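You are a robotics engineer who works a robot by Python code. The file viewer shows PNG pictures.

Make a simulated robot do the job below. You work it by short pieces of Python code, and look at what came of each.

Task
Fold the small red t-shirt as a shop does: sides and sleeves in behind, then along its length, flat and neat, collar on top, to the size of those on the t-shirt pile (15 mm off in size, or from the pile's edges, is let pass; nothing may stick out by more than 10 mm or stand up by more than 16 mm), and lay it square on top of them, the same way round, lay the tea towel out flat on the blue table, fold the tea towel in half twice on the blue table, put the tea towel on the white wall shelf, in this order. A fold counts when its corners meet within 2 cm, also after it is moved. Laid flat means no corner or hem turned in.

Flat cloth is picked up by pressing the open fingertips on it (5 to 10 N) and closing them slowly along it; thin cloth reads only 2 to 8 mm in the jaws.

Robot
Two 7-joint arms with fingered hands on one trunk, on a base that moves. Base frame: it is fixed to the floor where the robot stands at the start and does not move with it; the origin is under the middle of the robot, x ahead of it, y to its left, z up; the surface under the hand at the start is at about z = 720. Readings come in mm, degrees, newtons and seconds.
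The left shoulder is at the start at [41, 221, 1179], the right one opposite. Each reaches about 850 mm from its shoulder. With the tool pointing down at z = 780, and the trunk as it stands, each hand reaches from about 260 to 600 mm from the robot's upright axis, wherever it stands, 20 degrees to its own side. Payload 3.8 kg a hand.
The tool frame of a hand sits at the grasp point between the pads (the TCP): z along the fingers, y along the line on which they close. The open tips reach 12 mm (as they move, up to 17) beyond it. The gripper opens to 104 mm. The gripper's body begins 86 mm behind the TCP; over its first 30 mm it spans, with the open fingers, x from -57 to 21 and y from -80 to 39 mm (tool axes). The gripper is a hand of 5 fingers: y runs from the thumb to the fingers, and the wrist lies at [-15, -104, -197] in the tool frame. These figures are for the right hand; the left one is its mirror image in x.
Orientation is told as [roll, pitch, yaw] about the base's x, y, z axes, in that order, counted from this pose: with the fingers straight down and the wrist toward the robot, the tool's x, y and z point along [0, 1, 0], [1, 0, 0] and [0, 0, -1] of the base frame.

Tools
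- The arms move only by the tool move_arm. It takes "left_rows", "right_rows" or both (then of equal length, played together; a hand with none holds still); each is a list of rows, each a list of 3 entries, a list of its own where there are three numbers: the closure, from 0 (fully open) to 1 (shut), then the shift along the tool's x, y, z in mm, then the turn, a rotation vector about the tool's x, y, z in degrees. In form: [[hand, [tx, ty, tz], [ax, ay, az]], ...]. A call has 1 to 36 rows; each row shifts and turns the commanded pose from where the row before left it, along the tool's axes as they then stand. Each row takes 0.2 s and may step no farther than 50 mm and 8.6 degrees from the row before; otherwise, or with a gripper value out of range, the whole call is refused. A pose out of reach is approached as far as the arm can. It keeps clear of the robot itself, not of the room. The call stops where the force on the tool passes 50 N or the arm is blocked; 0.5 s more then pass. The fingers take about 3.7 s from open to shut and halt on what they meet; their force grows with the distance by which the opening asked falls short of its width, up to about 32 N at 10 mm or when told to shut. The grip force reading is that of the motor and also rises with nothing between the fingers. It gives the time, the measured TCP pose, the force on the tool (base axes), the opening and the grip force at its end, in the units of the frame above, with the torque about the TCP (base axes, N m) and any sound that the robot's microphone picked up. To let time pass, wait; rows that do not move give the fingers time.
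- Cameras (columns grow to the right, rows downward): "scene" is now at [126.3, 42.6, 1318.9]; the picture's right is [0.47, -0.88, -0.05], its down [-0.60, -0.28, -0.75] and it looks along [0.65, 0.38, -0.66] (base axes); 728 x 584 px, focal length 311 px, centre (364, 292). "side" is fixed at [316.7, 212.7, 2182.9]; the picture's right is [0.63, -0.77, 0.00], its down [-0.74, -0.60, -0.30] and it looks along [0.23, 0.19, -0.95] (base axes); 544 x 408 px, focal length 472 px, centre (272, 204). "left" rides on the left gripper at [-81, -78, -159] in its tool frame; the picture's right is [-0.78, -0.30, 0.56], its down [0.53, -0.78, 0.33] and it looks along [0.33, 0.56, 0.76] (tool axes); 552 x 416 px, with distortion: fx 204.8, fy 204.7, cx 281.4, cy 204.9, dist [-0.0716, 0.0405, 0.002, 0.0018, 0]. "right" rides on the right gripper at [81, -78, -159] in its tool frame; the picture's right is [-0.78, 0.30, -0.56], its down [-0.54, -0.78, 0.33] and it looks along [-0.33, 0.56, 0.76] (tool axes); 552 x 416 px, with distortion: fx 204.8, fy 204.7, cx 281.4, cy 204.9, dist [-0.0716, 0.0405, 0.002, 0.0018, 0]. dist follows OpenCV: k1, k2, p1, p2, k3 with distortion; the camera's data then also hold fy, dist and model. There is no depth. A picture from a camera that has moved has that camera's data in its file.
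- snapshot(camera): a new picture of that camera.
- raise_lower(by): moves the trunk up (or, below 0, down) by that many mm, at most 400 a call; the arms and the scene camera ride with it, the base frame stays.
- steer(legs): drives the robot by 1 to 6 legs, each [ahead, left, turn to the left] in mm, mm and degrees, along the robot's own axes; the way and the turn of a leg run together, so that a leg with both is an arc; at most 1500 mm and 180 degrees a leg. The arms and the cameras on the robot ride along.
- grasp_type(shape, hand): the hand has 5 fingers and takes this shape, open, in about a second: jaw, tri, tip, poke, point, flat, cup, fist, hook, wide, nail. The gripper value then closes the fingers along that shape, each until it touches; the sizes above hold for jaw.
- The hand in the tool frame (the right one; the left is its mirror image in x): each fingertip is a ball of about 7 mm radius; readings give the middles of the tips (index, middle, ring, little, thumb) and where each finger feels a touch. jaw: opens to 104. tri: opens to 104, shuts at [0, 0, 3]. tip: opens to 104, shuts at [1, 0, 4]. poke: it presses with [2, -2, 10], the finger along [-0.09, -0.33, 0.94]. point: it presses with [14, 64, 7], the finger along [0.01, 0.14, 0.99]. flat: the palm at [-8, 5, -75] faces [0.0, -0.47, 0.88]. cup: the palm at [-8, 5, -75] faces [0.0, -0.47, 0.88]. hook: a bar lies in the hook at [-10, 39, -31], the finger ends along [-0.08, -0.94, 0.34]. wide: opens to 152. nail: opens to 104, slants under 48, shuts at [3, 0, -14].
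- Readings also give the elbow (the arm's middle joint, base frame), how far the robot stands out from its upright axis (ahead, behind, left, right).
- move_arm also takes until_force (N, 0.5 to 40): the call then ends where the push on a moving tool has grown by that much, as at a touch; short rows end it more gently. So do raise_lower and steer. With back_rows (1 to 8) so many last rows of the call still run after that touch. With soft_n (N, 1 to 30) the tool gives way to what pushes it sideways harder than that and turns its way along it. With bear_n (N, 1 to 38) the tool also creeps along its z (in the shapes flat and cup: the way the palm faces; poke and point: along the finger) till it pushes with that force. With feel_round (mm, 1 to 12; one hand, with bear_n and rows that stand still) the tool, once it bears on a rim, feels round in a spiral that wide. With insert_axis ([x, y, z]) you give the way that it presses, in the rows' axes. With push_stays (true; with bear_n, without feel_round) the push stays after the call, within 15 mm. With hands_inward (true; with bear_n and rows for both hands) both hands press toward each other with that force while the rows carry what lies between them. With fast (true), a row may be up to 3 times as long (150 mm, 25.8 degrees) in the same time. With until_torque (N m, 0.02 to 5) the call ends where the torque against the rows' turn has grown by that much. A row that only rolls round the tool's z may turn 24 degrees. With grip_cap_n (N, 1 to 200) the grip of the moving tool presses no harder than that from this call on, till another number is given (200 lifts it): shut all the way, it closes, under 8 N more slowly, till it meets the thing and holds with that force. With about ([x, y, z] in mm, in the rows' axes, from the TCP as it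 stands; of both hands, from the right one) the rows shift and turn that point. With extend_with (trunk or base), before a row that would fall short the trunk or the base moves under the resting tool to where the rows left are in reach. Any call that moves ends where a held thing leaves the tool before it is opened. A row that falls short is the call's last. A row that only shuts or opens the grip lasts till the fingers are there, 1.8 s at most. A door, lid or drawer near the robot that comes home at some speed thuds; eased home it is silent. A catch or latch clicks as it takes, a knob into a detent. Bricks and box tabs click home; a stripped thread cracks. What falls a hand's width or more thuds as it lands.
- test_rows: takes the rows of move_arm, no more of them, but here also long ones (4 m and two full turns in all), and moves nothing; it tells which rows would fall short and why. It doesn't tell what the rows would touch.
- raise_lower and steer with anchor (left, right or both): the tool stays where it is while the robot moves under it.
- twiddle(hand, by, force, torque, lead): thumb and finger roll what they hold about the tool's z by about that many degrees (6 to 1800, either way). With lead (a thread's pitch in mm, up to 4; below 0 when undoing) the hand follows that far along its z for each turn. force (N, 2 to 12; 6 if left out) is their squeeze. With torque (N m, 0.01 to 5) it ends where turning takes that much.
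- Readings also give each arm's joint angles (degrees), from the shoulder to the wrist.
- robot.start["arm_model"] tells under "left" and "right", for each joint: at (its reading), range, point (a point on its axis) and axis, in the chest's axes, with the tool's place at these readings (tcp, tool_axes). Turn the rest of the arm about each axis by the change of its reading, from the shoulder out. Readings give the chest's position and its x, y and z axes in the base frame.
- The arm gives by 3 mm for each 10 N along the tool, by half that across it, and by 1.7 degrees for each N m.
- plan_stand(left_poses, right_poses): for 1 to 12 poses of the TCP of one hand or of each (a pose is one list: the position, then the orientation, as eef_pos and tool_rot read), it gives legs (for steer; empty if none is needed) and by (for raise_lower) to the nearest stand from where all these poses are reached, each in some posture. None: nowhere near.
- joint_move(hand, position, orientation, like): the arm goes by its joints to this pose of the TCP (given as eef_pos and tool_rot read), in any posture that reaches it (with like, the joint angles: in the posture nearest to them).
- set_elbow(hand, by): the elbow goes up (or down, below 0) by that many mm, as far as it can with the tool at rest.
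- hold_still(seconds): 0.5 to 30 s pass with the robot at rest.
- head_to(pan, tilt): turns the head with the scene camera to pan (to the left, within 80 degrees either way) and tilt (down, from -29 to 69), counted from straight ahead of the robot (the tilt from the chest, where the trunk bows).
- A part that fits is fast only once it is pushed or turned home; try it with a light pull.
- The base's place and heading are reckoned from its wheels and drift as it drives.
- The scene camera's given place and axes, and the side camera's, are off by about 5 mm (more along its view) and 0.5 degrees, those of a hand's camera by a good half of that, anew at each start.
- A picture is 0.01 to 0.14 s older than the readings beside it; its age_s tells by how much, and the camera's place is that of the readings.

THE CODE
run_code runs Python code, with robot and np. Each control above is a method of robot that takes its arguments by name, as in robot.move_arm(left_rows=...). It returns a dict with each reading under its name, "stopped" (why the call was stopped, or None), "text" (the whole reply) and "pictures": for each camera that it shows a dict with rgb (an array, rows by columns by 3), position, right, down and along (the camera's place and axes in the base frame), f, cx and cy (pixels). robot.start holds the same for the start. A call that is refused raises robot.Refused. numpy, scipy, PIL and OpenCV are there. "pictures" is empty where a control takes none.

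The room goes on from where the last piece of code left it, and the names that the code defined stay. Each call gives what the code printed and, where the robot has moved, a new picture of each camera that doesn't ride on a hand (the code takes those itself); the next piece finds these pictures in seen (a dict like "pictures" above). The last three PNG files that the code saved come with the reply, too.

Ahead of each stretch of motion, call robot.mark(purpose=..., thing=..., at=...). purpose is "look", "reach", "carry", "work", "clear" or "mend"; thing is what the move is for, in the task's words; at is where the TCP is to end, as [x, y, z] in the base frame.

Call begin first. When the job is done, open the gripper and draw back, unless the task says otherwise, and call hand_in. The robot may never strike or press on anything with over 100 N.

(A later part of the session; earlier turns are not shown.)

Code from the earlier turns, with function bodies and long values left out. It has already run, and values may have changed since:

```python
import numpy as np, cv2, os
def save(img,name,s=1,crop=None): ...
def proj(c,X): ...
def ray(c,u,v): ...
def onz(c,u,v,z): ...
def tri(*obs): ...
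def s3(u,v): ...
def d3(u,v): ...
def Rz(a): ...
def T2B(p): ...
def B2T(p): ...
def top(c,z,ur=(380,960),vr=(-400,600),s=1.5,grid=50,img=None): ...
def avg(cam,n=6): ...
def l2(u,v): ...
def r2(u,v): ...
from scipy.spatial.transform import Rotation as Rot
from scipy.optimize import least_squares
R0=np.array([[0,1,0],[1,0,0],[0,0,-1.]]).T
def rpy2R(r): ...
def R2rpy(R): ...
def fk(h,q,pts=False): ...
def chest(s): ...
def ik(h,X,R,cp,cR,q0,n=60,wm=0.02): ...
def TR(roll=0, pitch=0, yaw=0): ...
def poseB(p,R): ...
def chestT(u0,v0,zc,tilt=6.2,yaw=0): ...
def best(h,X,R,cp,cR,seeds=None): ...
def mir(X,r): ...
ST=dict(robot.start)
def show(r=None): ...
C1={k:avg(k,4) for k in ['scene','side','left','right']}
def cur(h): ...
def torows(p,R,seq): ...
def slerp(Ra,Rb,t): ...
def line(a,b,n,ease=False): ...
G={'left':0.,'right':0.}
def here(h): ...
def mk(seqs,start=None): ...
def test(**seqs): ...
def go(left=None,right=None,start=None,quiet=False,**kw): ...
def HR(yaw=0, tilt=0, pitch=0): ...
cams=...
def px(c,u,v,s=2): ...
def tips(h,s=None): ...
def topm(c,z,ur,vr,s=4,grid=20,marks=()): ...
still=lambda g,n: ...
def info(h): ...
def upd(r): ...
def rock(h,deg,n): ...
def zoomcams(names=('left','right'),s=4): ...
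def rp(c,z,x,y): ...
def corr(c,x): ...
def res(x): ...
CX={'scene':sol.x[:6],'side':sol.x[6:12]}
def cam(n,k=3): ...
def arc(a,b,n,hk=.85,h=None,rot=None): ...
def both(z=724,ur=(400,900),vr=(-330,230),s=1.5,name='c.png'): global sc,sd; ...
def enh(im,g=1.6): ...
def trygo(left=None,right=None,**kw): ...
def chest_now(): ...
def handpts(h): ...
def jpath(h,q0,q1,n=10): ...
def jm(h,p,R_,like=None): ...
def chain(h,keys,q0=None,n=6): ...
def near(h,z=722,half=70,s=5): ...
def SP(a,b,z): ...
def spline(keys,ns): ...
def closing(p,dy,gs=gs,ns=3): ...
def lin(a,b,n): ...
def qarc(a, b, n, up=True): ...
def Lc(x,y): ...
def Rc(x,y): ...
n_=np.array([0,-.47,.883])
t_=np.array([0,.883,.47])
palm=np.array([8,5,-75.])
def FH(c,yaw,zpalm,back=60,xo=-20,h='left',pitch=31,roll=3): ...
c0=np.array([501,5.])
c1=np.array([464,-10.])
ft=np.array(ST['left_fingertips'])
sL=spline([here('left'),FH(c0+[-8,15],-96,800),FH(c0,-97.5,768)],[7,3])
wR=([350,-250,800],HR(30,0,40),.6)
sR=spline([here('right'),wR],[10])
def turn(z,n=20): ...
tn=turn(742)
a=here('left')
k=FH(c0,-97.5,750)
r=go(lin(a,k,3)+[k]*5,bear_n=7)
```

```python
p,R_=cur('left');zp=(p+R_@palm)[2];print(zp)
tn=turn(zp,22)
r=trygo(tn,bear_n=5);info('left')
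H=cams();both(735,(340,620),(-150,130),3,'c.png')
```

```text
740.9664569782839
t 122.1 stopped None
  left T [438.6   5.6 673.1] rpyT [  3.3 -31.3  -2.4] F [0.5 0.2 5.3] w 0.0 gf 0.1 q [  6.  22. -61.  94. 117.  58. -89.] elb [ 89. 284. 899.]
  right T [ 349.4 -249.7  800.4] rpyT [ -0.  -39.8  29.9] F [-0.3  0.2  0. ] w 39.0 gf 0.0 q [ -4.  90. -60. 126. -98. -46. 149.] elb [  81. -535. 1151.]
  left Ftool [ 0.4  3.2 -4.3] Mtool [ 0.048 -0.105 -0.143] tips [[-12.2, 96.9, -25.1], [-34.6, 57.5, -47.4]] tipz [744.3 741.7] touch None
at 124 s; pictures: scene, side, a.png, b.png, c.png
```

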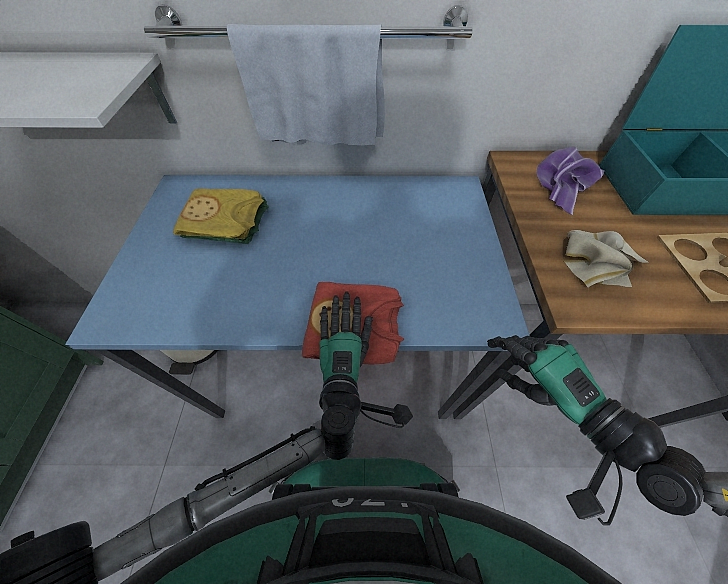

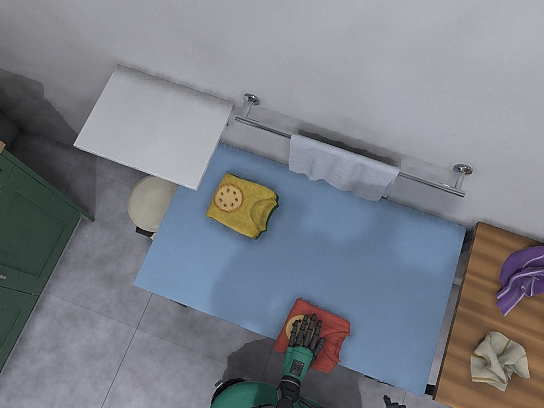

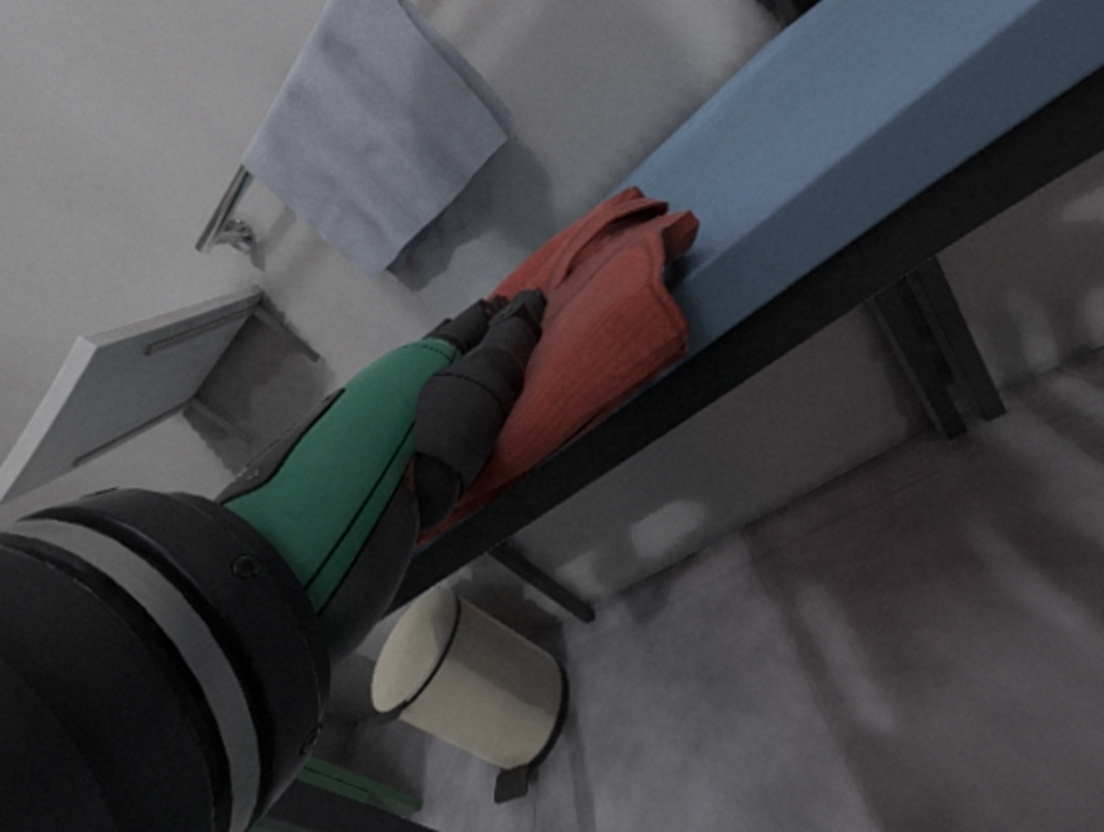

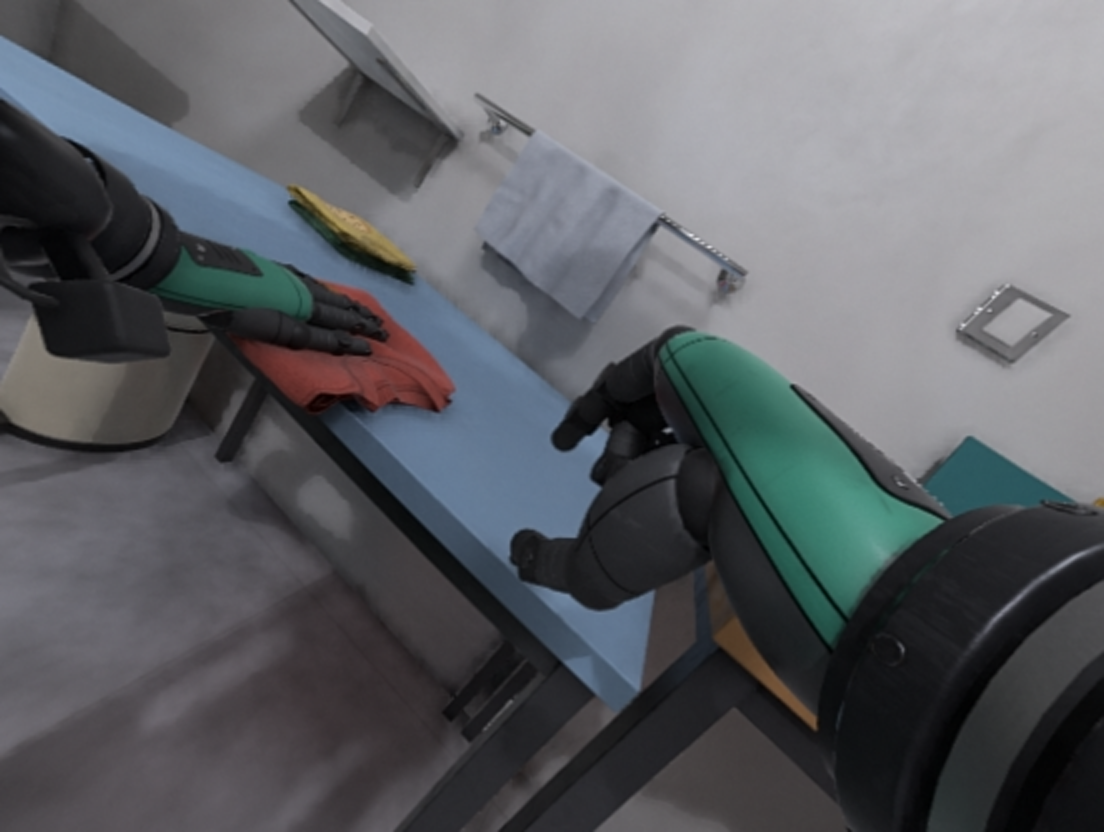

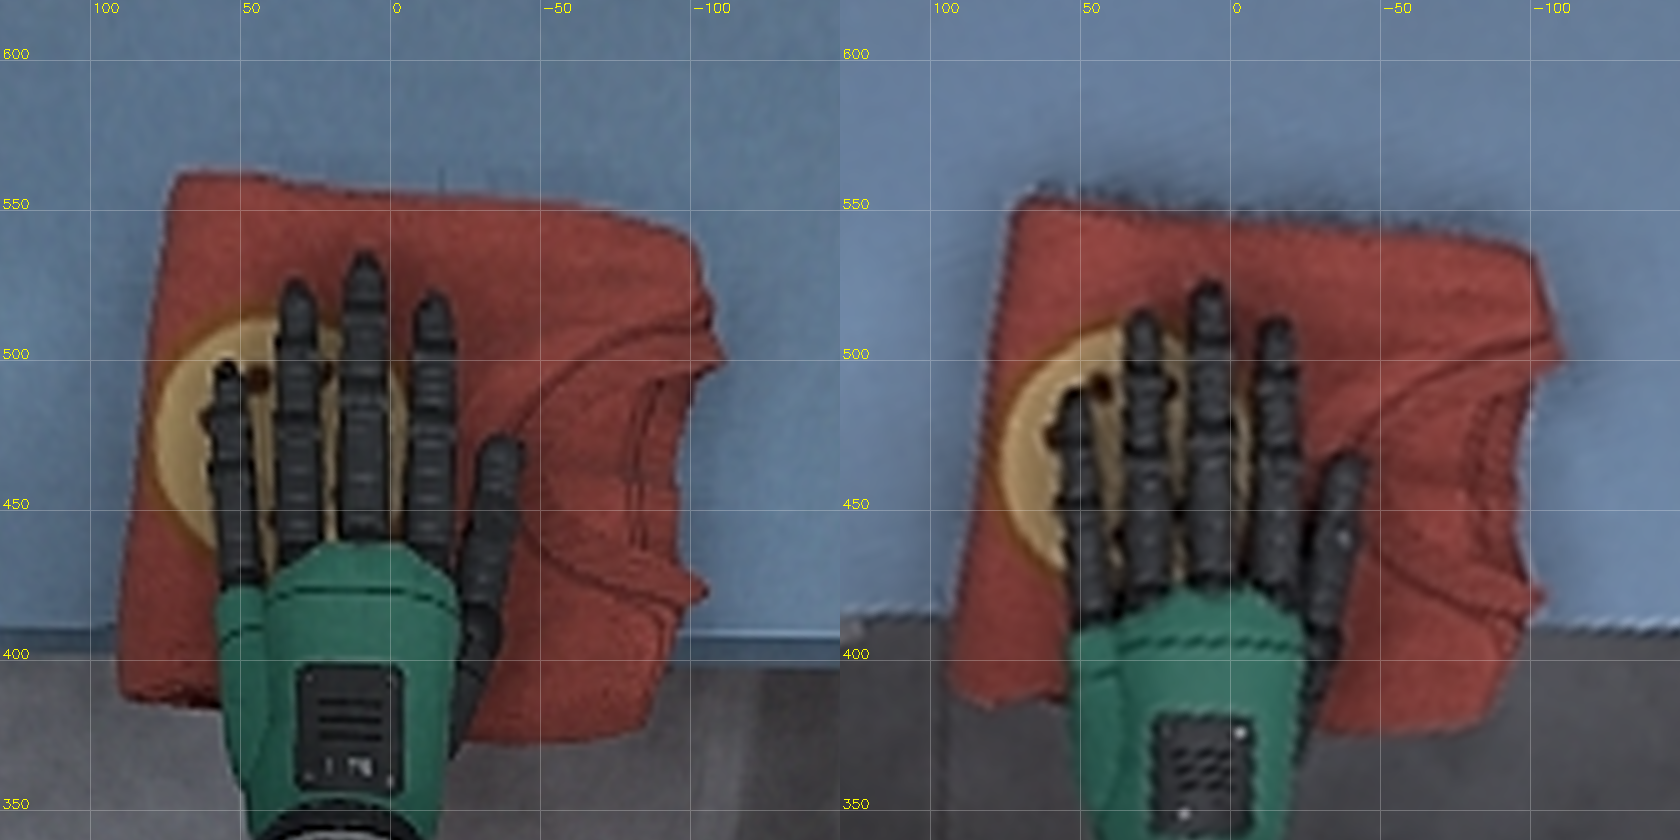

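```python
a=here('left');b=here('right')
up=(a[0]+[-5,25,55],a[1],0)
for pit,toe in [(68,25),(68,35),(60,30),(60,40)]:
    gL=([397,67,728],HR(-toe,0,pit),.38);gR=([389,-62,727],HR(toe-4,0,pit),.38)
    sL=spline([a,up,([380,150,760],HR(-toe,0,pit-8),.38),([393,115,733],gL[1],.38),gL],[3,6,2,3])
    sR=spline([b,([365,-190,760],HR(toe,0,pit-10),.38),([384,-125,732],gR[1],.38),gR],[9,2,3])
    def more(g,s):
        return line(g,(g[0]+np.array([80,0,170]),g[1],1),4)+line((g[0]+np.array([80,0,170]),g[1],1),(g[0]+np.array([270,0,172]),HR(s*22,0,65),1),4)+line((g[0]+np.array([270,0,172]),HR(s*22,0,65),1),(g[0]+np.array([150,0,44]),HR(s*22,0,55),1),4)
    print(pit,toe,robot.test_rows(**mk(dict(left=sL+more(gL,-1),right=sR+more(gR,1))))['text'].split('left fingertips')[0][:600])
```

```text
68 25 left hand would fall short: row 14 (row 14: the arm would meet the robot's body; short by 9.0 mm and 0.0 degrees; another posture of the arm reaches the last pose; with extend_with the robot looks for a place from which the rows are in reach)
right hand would fall short: row 11, 12, 13, 14 (row 11: the arm would meet the robot's body; short by 19.0 mm and 3.0 degrees; another posture of the arm reaches the last pose; with extend_with the robot looks for a place from which the rows are in reach)

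68 35 right hand would fall short: row 12, 13, 14 (row 12: the arm would meet the robot's body; short by 4.0 mm and 0.0 degrees; another posture of the arm reaches the last pose; with extend_with the robot looks for a place from which the rows are in reach)

60 30 right hand would fall short: row 12, 13, 14 (row 12: the arm would meet the robot's body; short by 26.0 mm and 0.0 degrees; another posture of the arm reaches the last pose; with extend_with the robot looks for a place from which the rows are in reach)

60 40 right hand would fall short: row 14 (row 14: the arm would meet the robot's body; short by 13.0 mm and 0.0 degrees; another posture of the arm reaches the last pose; with extend_with the robot looks for a place from which the rows are in reach)
at 124 s; pictures: scene, side
```

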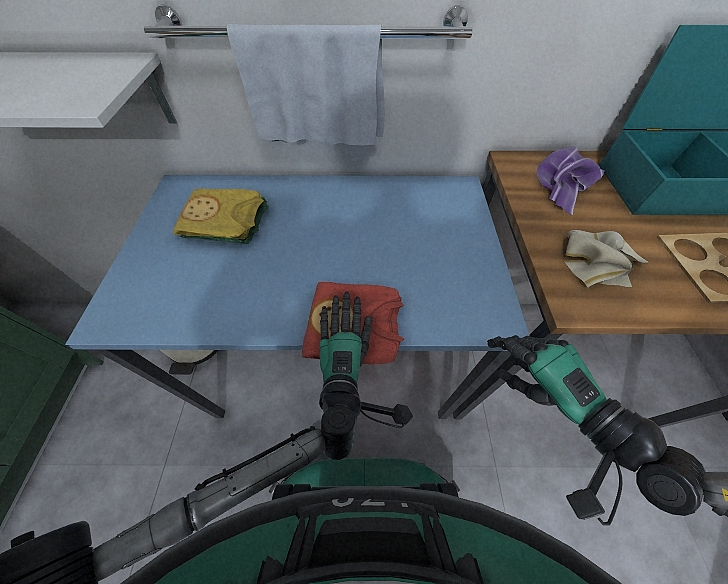

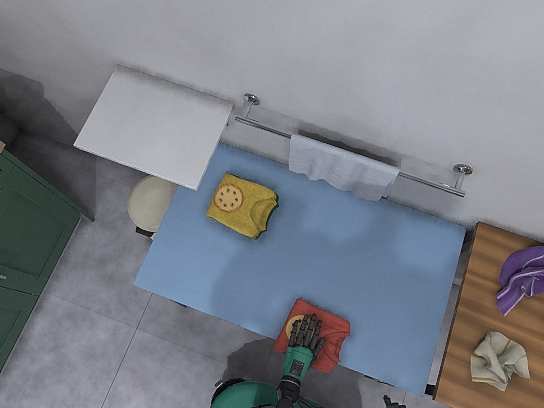

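```python
robot.mark(purpose='reach',thing='small red t-shirt: overhanging side of the pack',at=[float(x) for x in T2B([397,67,728])])
sL=spline([a,(a[0]+[0,4,30],a[1],0),([420,90,770],HR(-15,0,45),0)],[3,5])
sR=spline([b,([400,-140,770],HR(20,0,55),.6)],[8])
r=trygo(sL,sR,quiet=True)
if r:
    r=upd(robot.steer(legs=[[-80,0,0]]))
    for h in ('left','right'):
        r=upd(robot.grasp_type(shape='tri',hand=h));G[h]=0.;print(r[h+'_fingertips'])
    show();H=cams();both(735,(340,620),(-150,130),3,'c.png')
```

```text
[[-9.0, 63.0, 1.4], [8.6, 64.7, 4.1], [25.6, -7.2, -52.9], [39.3, -9.0, -55.4], [-9.1, -52.1, 4.4]]
[[8.3, 58.0, 3.1], [-10.0, 55.7, 3.7], [-25.4, -7.1, -54.9], [-37.4, -7.0, -62.1], [-0.4, -58.7, 2.3]]
t 129.7 stopped None
  left T [339.6  90.5 768.7] rpyT [  0.  -44.7 -14.6] F [ 0.4 -1.5  0.4] w 98.7 gf 0.0 q [ -1.  52. -57. 118. 102.  47. -69.] elb [-11. 415. 980.]
  right T [ 321.3 -139.1  769.9] rpyT [ -0.1 -55.   20.4] F [-0.7  0.2  0.1] w 93.6 gf 0.1 q [   1.   55.  -63.  111. -100.  -53.  132.] elb [  -8. -465.  989.]
at 132 s; pictures: scene, side, a.png, b.png, c.png
```

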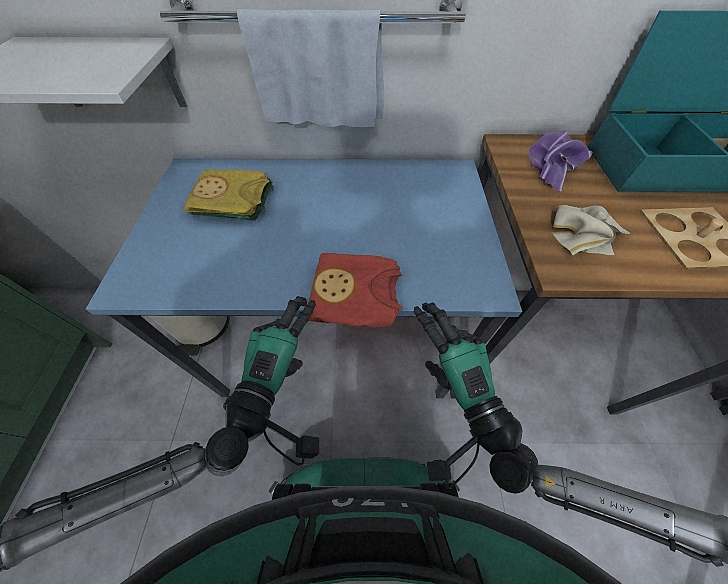

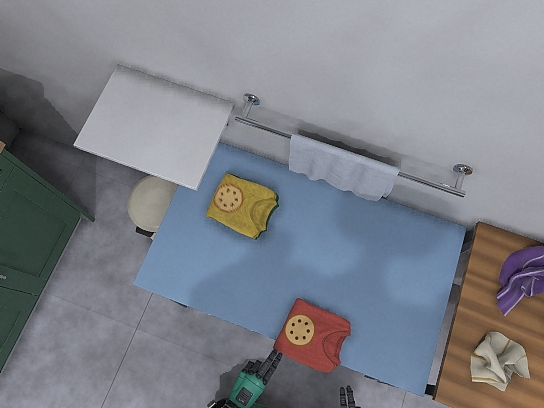

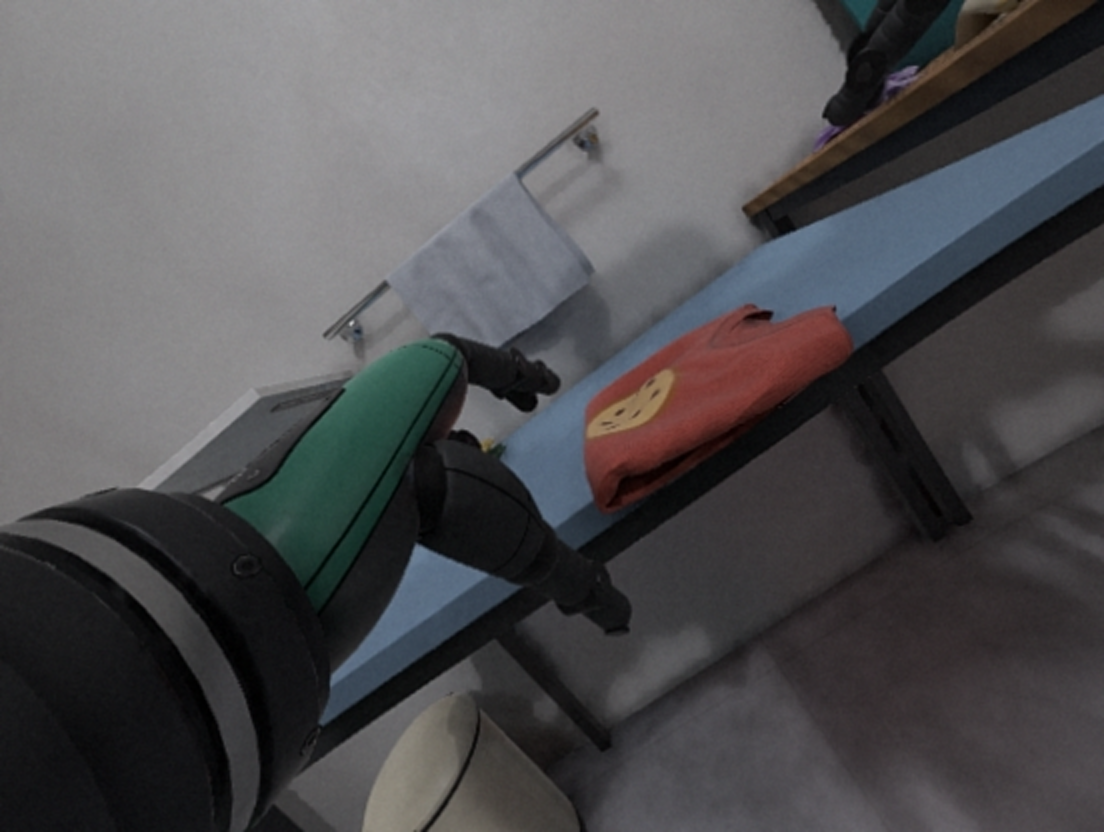

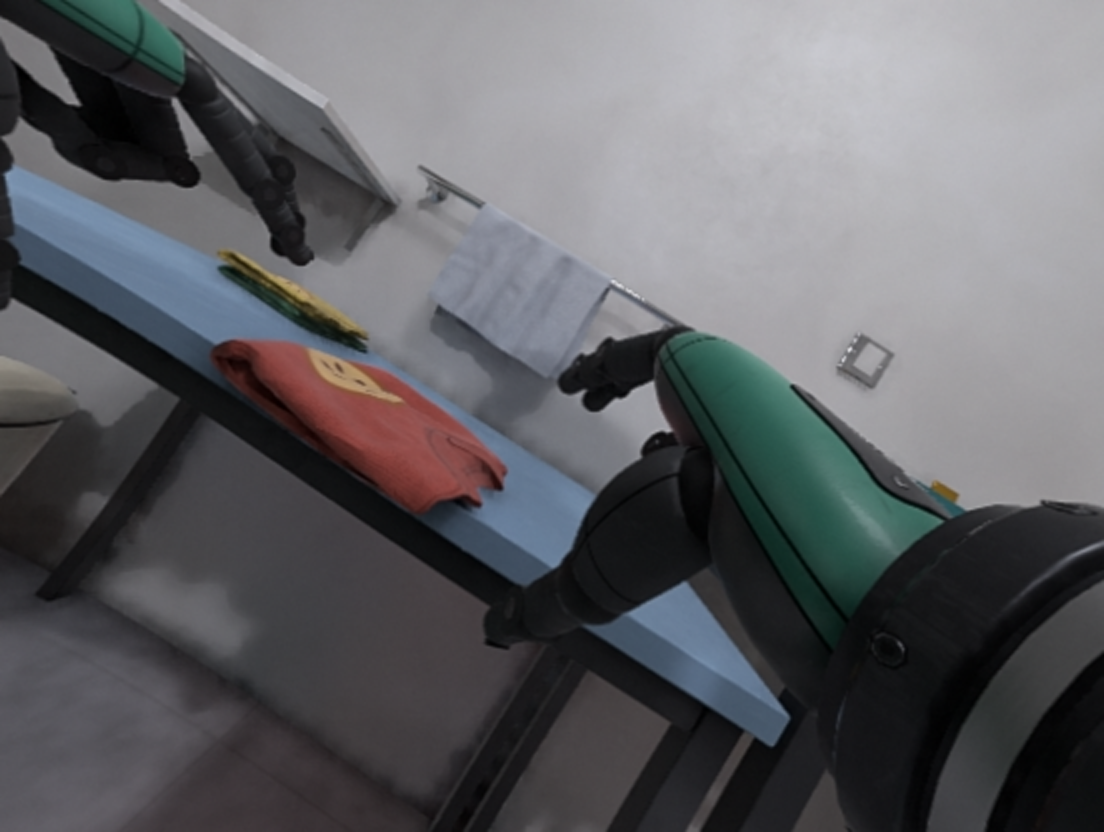

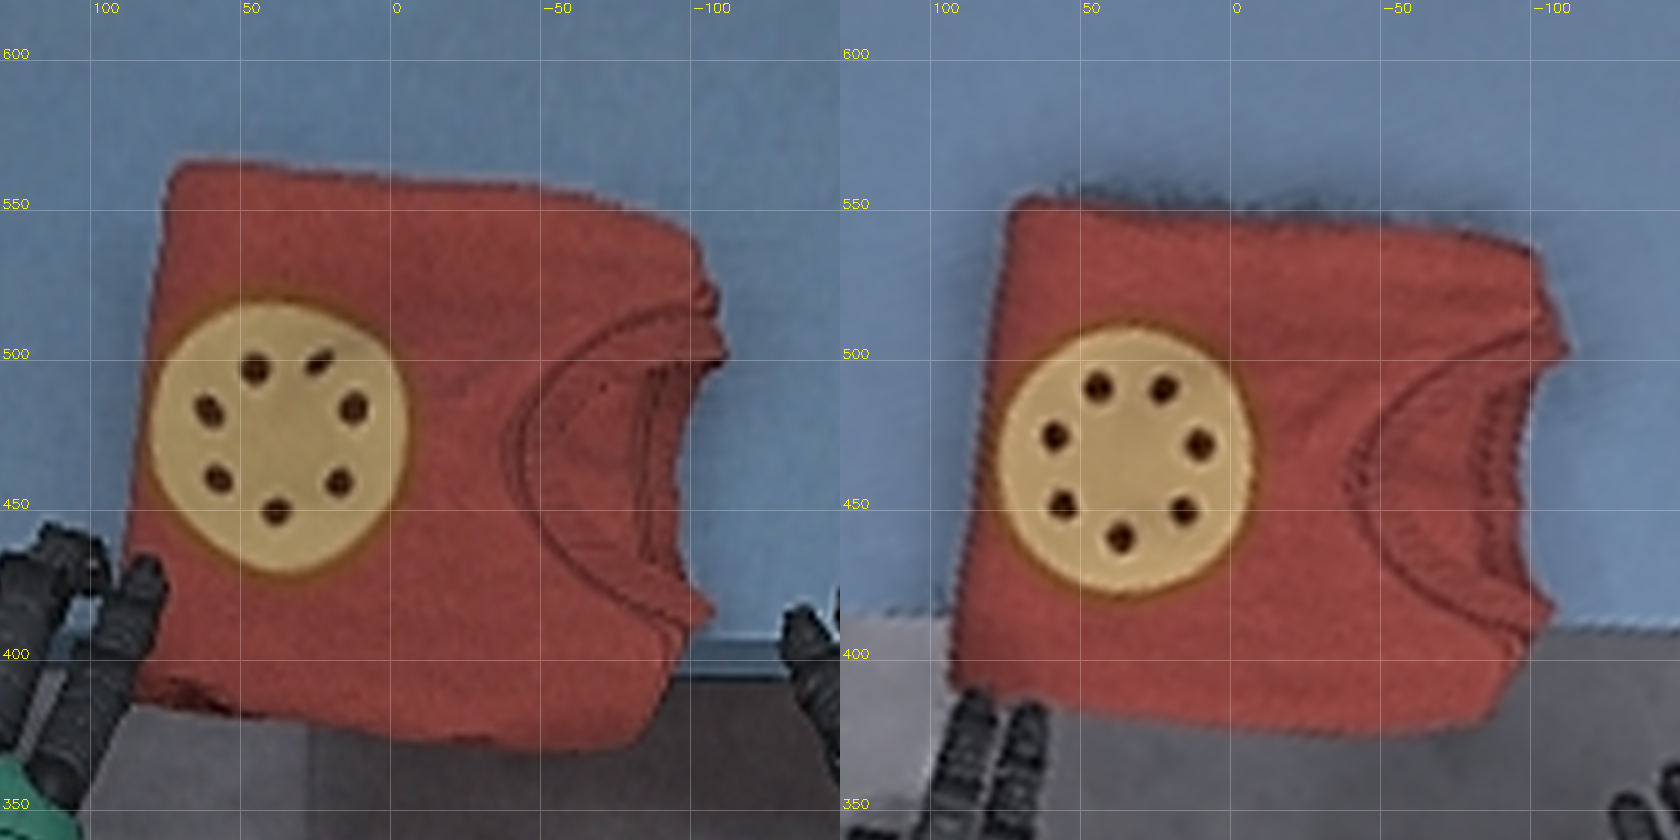

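```python
for n,p,q_ in [('fold corner',(603,510),(213,353)),('shoulder',(852,346),(418,515)),('neck near',(834,308),(479,506)),('neck far',(772,315),(503,489))]:
    X,e=tri(px(H['left'],*p),px(H['right'],*q_));print(n,B2T(X).round(1),e)
gL=([398,66,727],HR(-22,0,68),.36);gR=([390,-58,724],HR(19,0,68),.36)
bk=lambda g,d:(np.array(g[0])-[d,0,0],g[1],g[2])
sL=spline([here('left'),bk(gL,32)],[8]);sR=spline([here('right'),bk(gR,32)],[8])
def more(g,s):
    k1=(g[0]+np.array([70,0,170]),g[1],1);k2=(g[0]+np.array([190,0,172]),HR(s*22,0,65),1);k3=(g[0]+np.array([70,0,44]),HR(s*22,0,55),1)
    return line(g,k1,4)+line(k1,k2,4)+line(k2,k3,4)
t=robot.test_rows(**mk(dict(left=sL+[gL]+more(gL,-1),right=sR+[gR]+more(gR,1))))['text'].split('left fingertips')[0][:600];print(t)
if t.startswith('every'):
    r=go(sL,sR);H=cams();print(tips('left').round(),tips('right').round())
```

```text
fold corner [400.8  96.4 711.3] [11.4, 11.4]
shoulder [390.3 -83.9 706.7] [11.9, 11.9]
neck near [ 432.1 -110.4  719.6] [10.1, 10.1]
neck far [ 525.7 -115.4  717.5] [8.6, 8.6]
right hand would fall short: row 3, 4, 5, 6, 7, 8 (row 3: the arm would meet the robot's body; short by 12.0 mm and 1.0 degrees; another posture of the arm reaches the last pose; with extend_with the robot looks for a place from which the rows are in reach)
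at 134 s; pictures: scene, side
```

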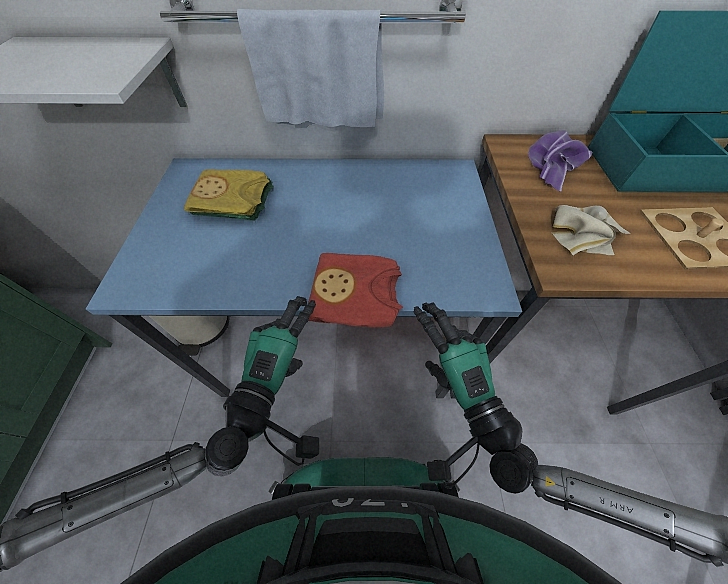

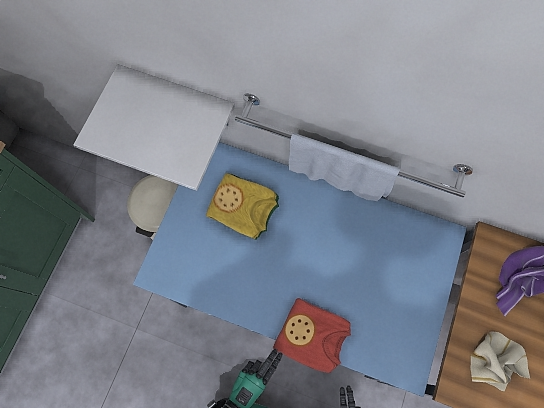

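```python
def overlay(c,segs,s=2,col=(0,255,0)):
    im=cv2.resize(enh(c['rgb'],1.3),None,fx=s,fy=s,interpolation=cv2.INTER_CUBIC)
    for A_,B_ in segs:
        Pp=proj(c,T2B(np.linspace(A_,B_,40)));Pp=Pp[~np.isnan(Pp).any(1)]
        for q_ in Pp:
            if abs(q_).max()<3000: cv2.circle(im,(int((q_[0]+.5)*s),int((q_[1]+.5)*s)),1,col,-1)
    return im
sc=cam('scene',6);sd=cam('side',6)
S1=corr(C1['scene'],CX['scene'])
W={}
for n,o in dict(railL=[(S1,91,66),(sd,235.3,118),(sc,161,16)],railR=[(S1,481.5,70),(sd,464.7,193.7),(sc,465,17.5)],shelfNR=[(S1,27,179),(sd,195.7,188.7),(sc,119,96)],shelfFR=[(S1,116,88),(sd,233.7,103),(sc,171,39)]).items():
    X,e=tri(*o);W[n]=B2T(X);print(n,W[n].round(1),e)
for n,p in dict(NL=(85,309),NR=(521,312),FL=(175,159),FR=(474,160)).items(): W[n]=B2T(onz(sc,*p,720));print(n,W[n].round(1))
segs=[(W['NL'],W['NR']),(W['NR'],W['FR']),(W['FR'],W['FL']),(W['FL'],W['NL']),(W['railL'],W['railR']),(W['shelfNR'],W['shelfFR'])]
H={n:avg(n,3) for n in ('left','right')}
save(overlay(H['left'],segs),'a.png');save(overlay(H['right'],segs),'b.png');save(overlay(sc,segs),'c.png')
```

```text
railL [ 897.8  377.8 1079.4] [1.3, 0.2, 1.3]
railR [ 893.6 -238.5 1076.4] [1.5, 0.3, 1.2]
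shelfNR [ 698.4  417.1 1018.3] [1.2, 1.6, 1.1]
shelfFR [ 970.5  412.6 1018.1] [1.5, 2.1, 0.6]
NL [425.5 564.9 720. ]
NR [ 409.8 -361.5  720. ]
FL [962.7 549.3 720. ]
FR [ 951.7 -374.   720. ]
at 137 s; pictures: a.png, b.png, c.png
```

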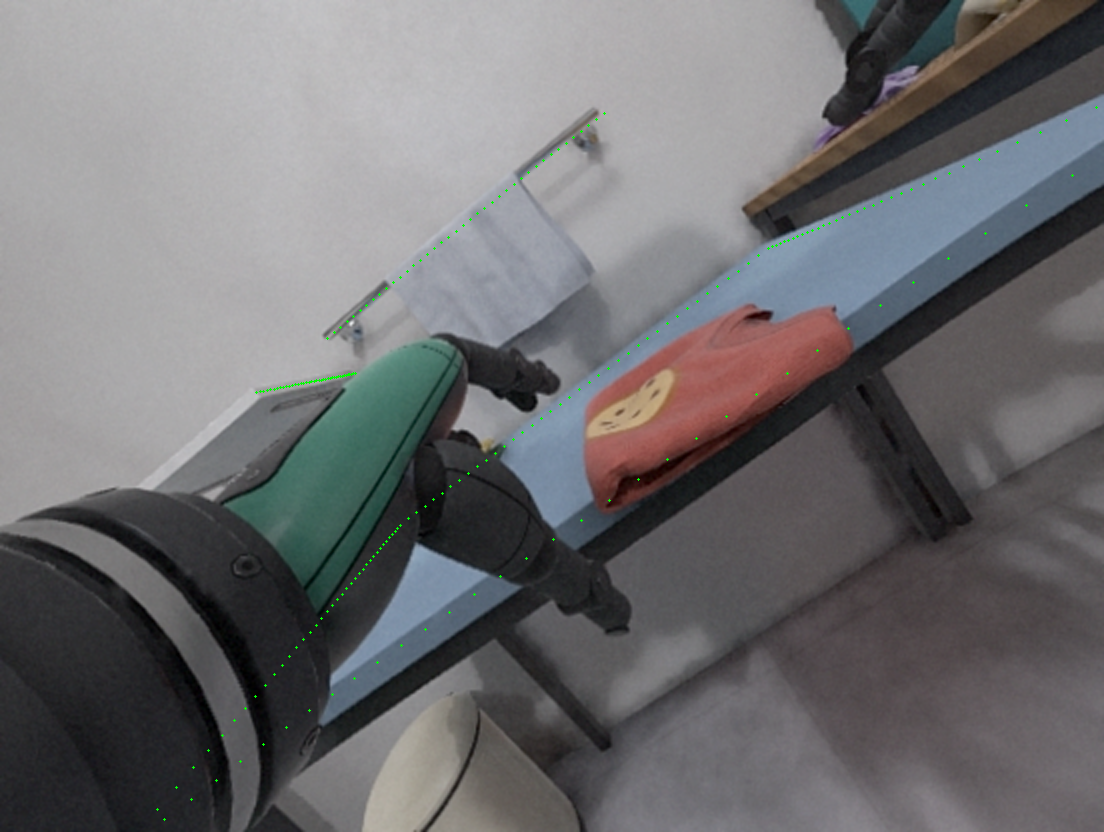

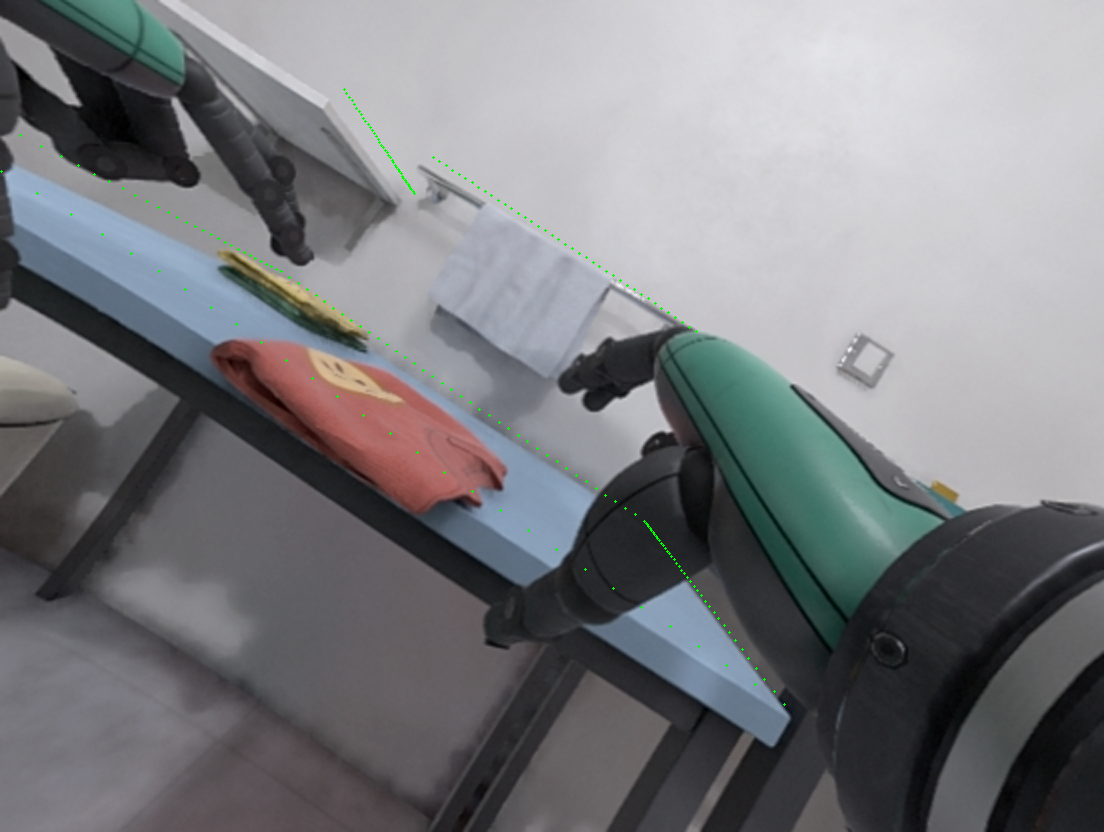

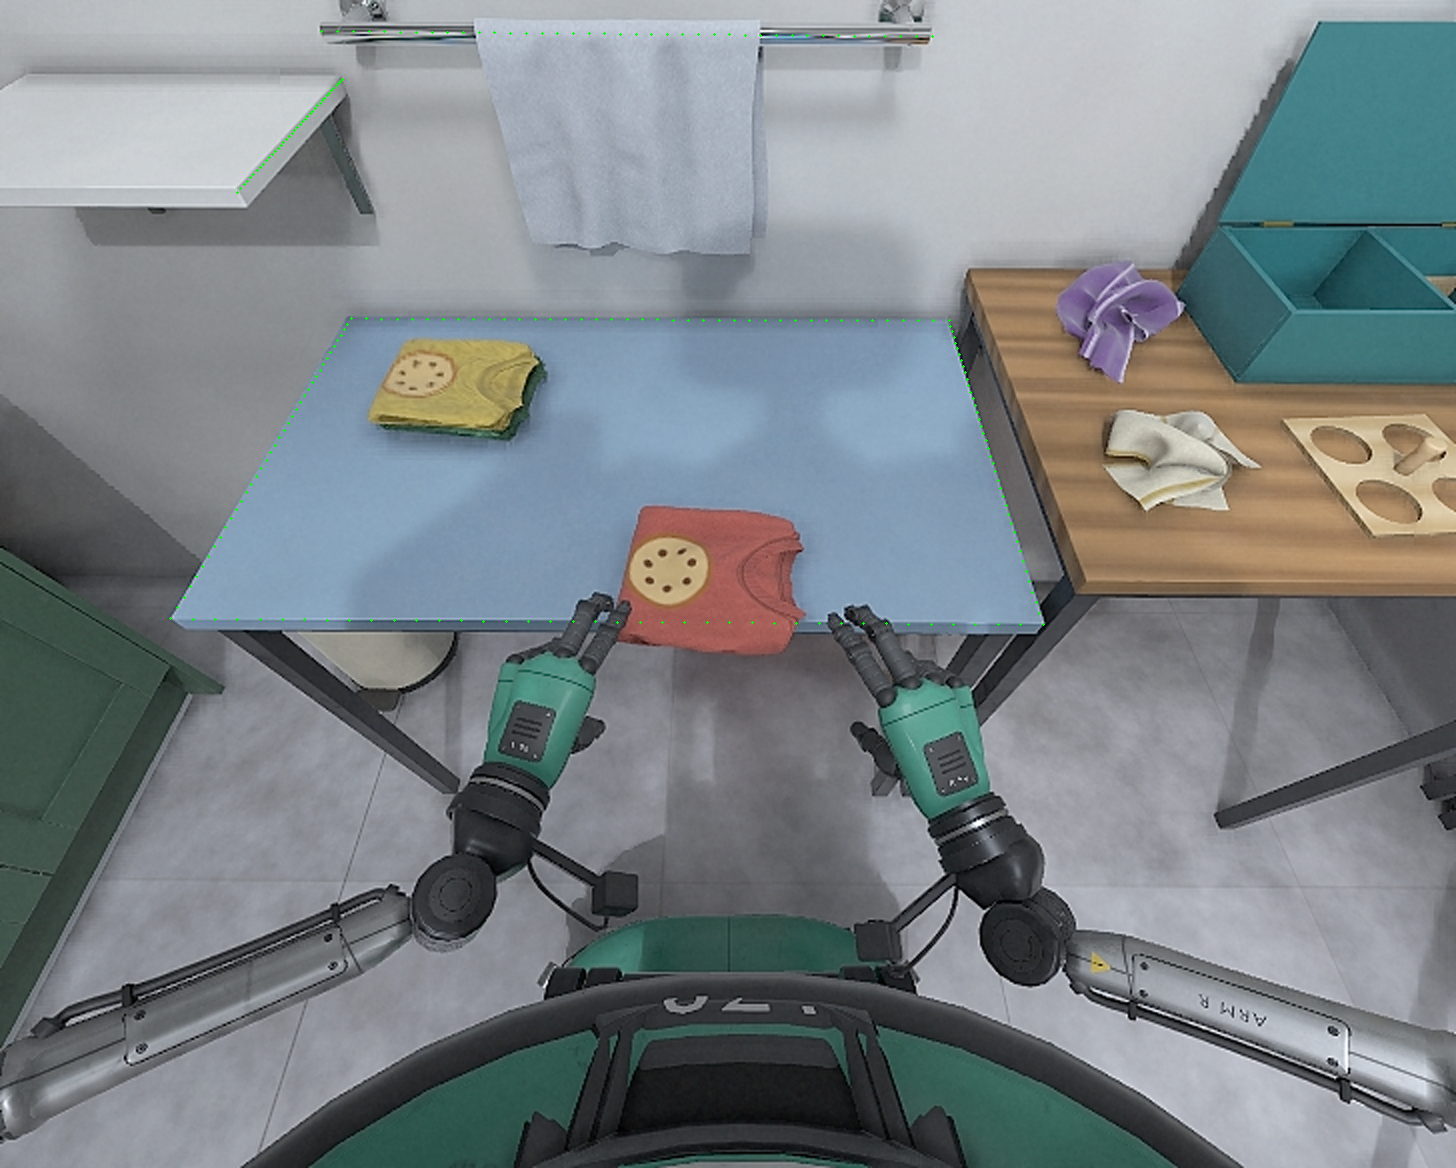

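```python
def pnp(c,pts,lines=(),prior=(6,6,6,2,2,2)):
    def f(x):
        cc=corr(c,x);o=[(proj(cc,T2B(X))-np.array(p))/.7 for X,p in pts]
        for A_,B_,p in lines:
            o_,d=ray(cc,*p);nn=np.cross(T2B(A_)-o_,T2B(B_)-o_);nn/=np.linalg.norm(nn);o.append([d@nn*205/.7])
        return np.concatenate(o+[x/np.array(prior)])
    s=least_squares(f,np.zeros(6));return s.x,s.fun
h2=lambda u,v:((u+.5)/2-.5,(v+.5)/2-.5)
xr,fr=pnp(H['right'],[(W['railL'],h2(420,169)),(W['shelfNR'],h2(327,97)),(W['shelfFR'],h2(401,200)),(W['NR'],h2(789,714))],[(W['NL'],W['NR'],h2(100,281)),(W['NL'],W['NR'],h2(520,561)),(W['NL'],W['NR'],h2(680,655)),(W['railL'],W['railR'],h2(660,314)),(W['FL'],W['FR'],h2(560,473)),(W['FL'],W['FR'],h2(100,207))])
print(xr.round(2),fr.round(1))
xl,fl=pnp(H['left'],[(W['railL'],h2(326,336)),(W['railR'],h2(596,112)),(W['shelfNR'],h2(253,388)),(W['FR'],h2(763,243))],[(W['NL'],W['NR'],h2(1000,206)),(W['NL'],W['NR'],h2(900,279)),(W['NL'],W['NR'],h2(400,640)),(W['NL'],W['NR'],h2(570,519))])
print(xl.round(2),fl.round(1))
def tcp_err(h,c,x):
    # where the true TCP is, if the camera sits right on the hand
    A=np.array([c['right'],c['down'],c['along']]).T;c2=corr(c,x);A2=np.array([c2['right'],c2['down'],c2['along']]).T
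    p=np.array(ST[h+'_eef_pos']);return B2T(c2['position']+A2@A.T@(p-c['position'])-p).round(1)
print('true-told right',tcp_err('right',H['right'],xr),'left',tcp_err('left',H['left'],xl))
ims=[]
for h in ('left','right'):
    q_=proj(sc,T2B(tips(h)[[0,1,4]]));c_=q_.mean(0).astype(int);im=cv2.resize(enh(sc['rgb'])[c_[1]-50:c_[1]+60,c_[0]-50:c_[0]+50],None,fx=7,fy=7,interpolation=cv2.INTER_CUBIC)
    for p in q_: cv2.circle(im,(int((p[0]-c_[0]+50.5)*7),int((p[1]-c_[1]+50.5)*7)),5,(0,255,0),-1)
    ims.append(im)
save(np.hstack(ims),'a.png')
ims=[]
for h in ('left','right'):
    q_=proj(H[h],T2B(tips(h)[[0,1,4]]));im=cv2.resize(enh(H[h]['rgb'])[150:340,210:350],None,fx=5,fy=5,interpolation=cv2.INTER_CUBIC)
    for p in q_: cv2.circle(im,(int((p[0]-209.5)*5),int((p[1]-149.5)*5)),5,(0,255,0),-1)
    ims.append(im)
save(np.hstack(ims),'b.png')
```

```text
[  3.75 -16.91   3.12  -0.3    0.47   2.23] [-2.4 -1.7 -3.2  4.  -1.3  2.2 -0.8  3.3 -1.1  4.8  1.8 -0.6  0.5  8.8
  0.6 -2.8  0.5 -0.2  0.2  1.1]
[-1.43  3.36 -4.56 -0.23  0.51  0.44] [-1.4  0.2  1.8 -1.3  0.6  1.7 -0.4  0.9 -0.5  0.7  0.2  0.4 -0.2  0.6
 -0.8 -0.1  0.3  0.2]
true-told right [ 2.6  5.8 15.6] left [-5.4  2.1 -2.5]
at 137 s; pictures: a.png, b.png
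```

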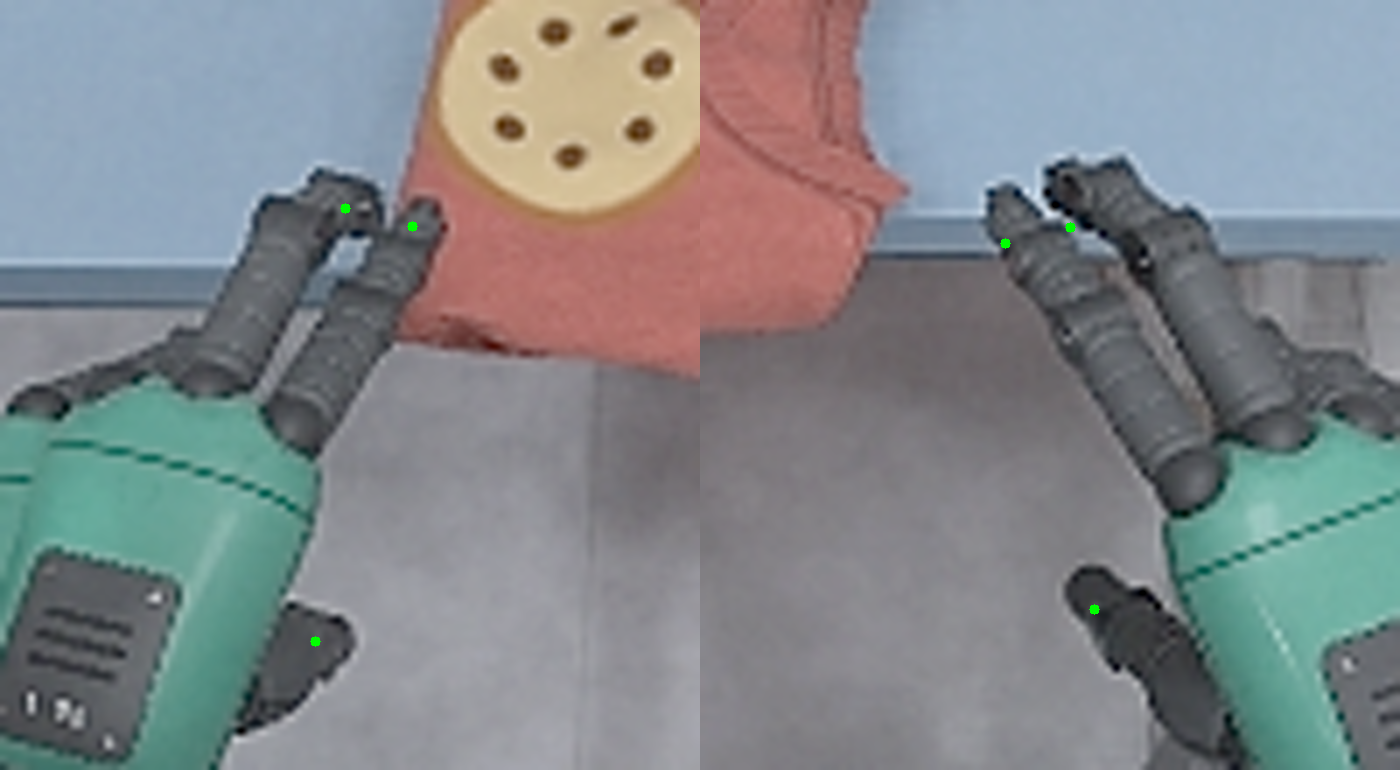

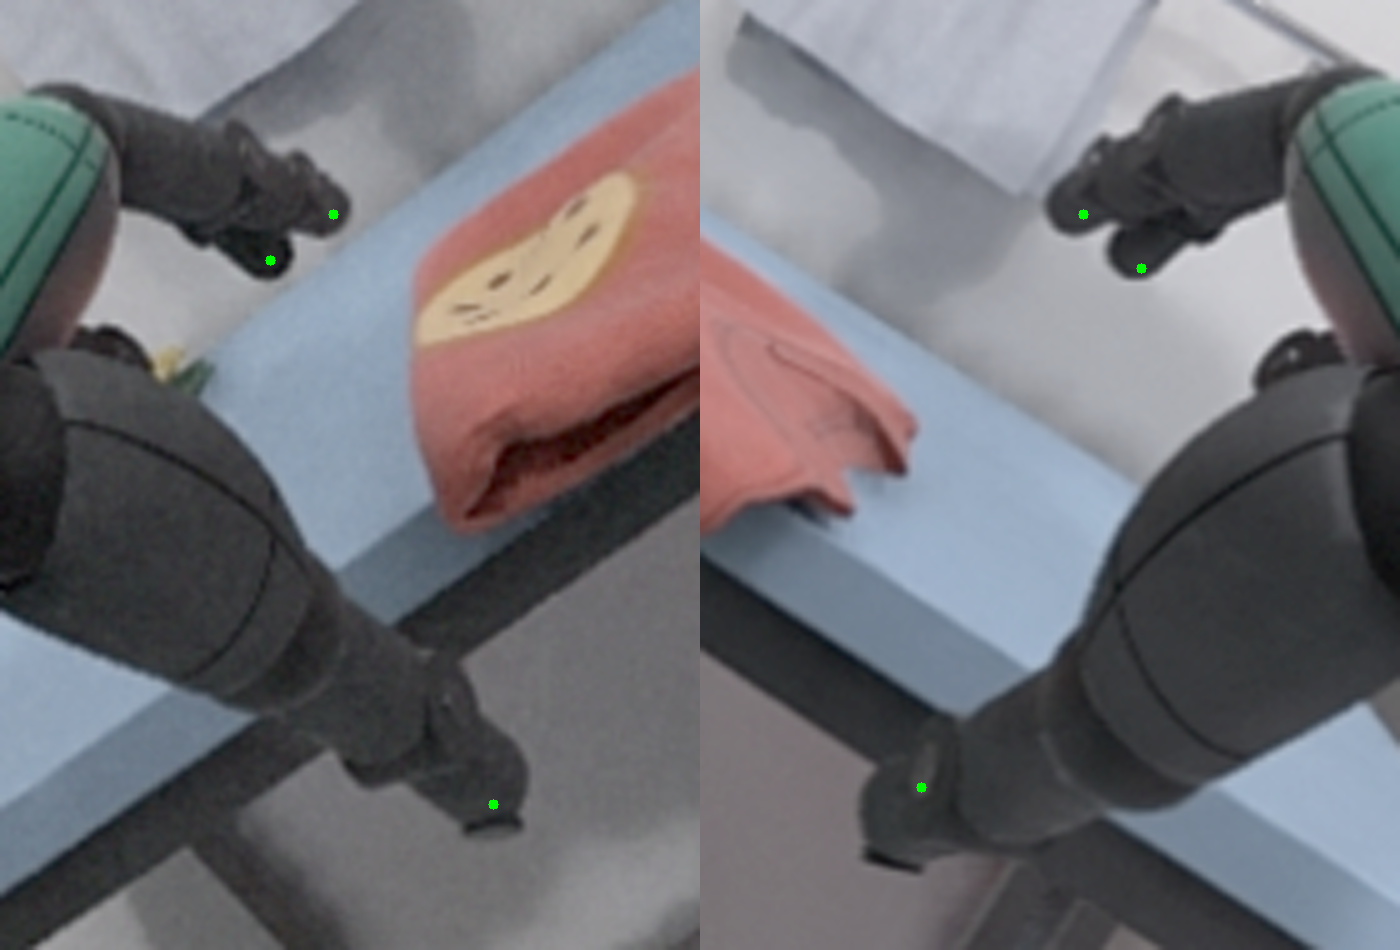

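```python
gL=([402,64,729],HR(-22,0,68),.36);gR=([390,-63,710],HR(21,0,68),.36)
sL=spline([here('left'),([368,76,733],HR(-22,0,66),.36),gL],[7,5])
sR=spline([here('right'),([383,-128,718],HR(24,0,66),.36),gR],[6,6])
t=robot.test_rows(**mk(dict(left=sL+more(gL,-1),right=sR+more(gR,1))))['text'].split('left fingertips')[0][:600];print(t)
if t.startswith('every'):
    r=go(sL,sR);H={n:avg(n,4) for n in ('left','right')};print(tips('left')[[0,1,4]].round(),tips('right')[[0,1,4]].round())
    save(overlay(H['left'],segs),'a.png');save(overlay(H['right'],segs),'b.png');both(728,(340,620),(-150,130),3,'c.png')
```

```text
every row is in reach

t 142.4 stopped None
  left T [402.3  64.  729.4] rpyT [  0.2 -68.  -22. ] F [ 0.4 -2.3  0.9] w 65.5 gf 0.1 q [ 14.  35. -66.  79.  61.  60. -28.] elb [ 43. 345. 929.]
  right T [390.1 -62.8 710. ] rpyT [  0.9 -67.8  20.4] F [-0.4  0.4  0. ] w 65.5 gf 0.1 q [  15.   27.  -69.   73. -119.  -62.  150.] elb [  45. -352.  912.]
[[417.  50. 765.]
 [423.  65. 765.]
 [391.  69. 690.]] [[405. -49. 746.]
 [410. -64. 746.]
 [378. -67. 672.]]
at 142 s; pictures: scene, side, a.png, b.png, c.png
```

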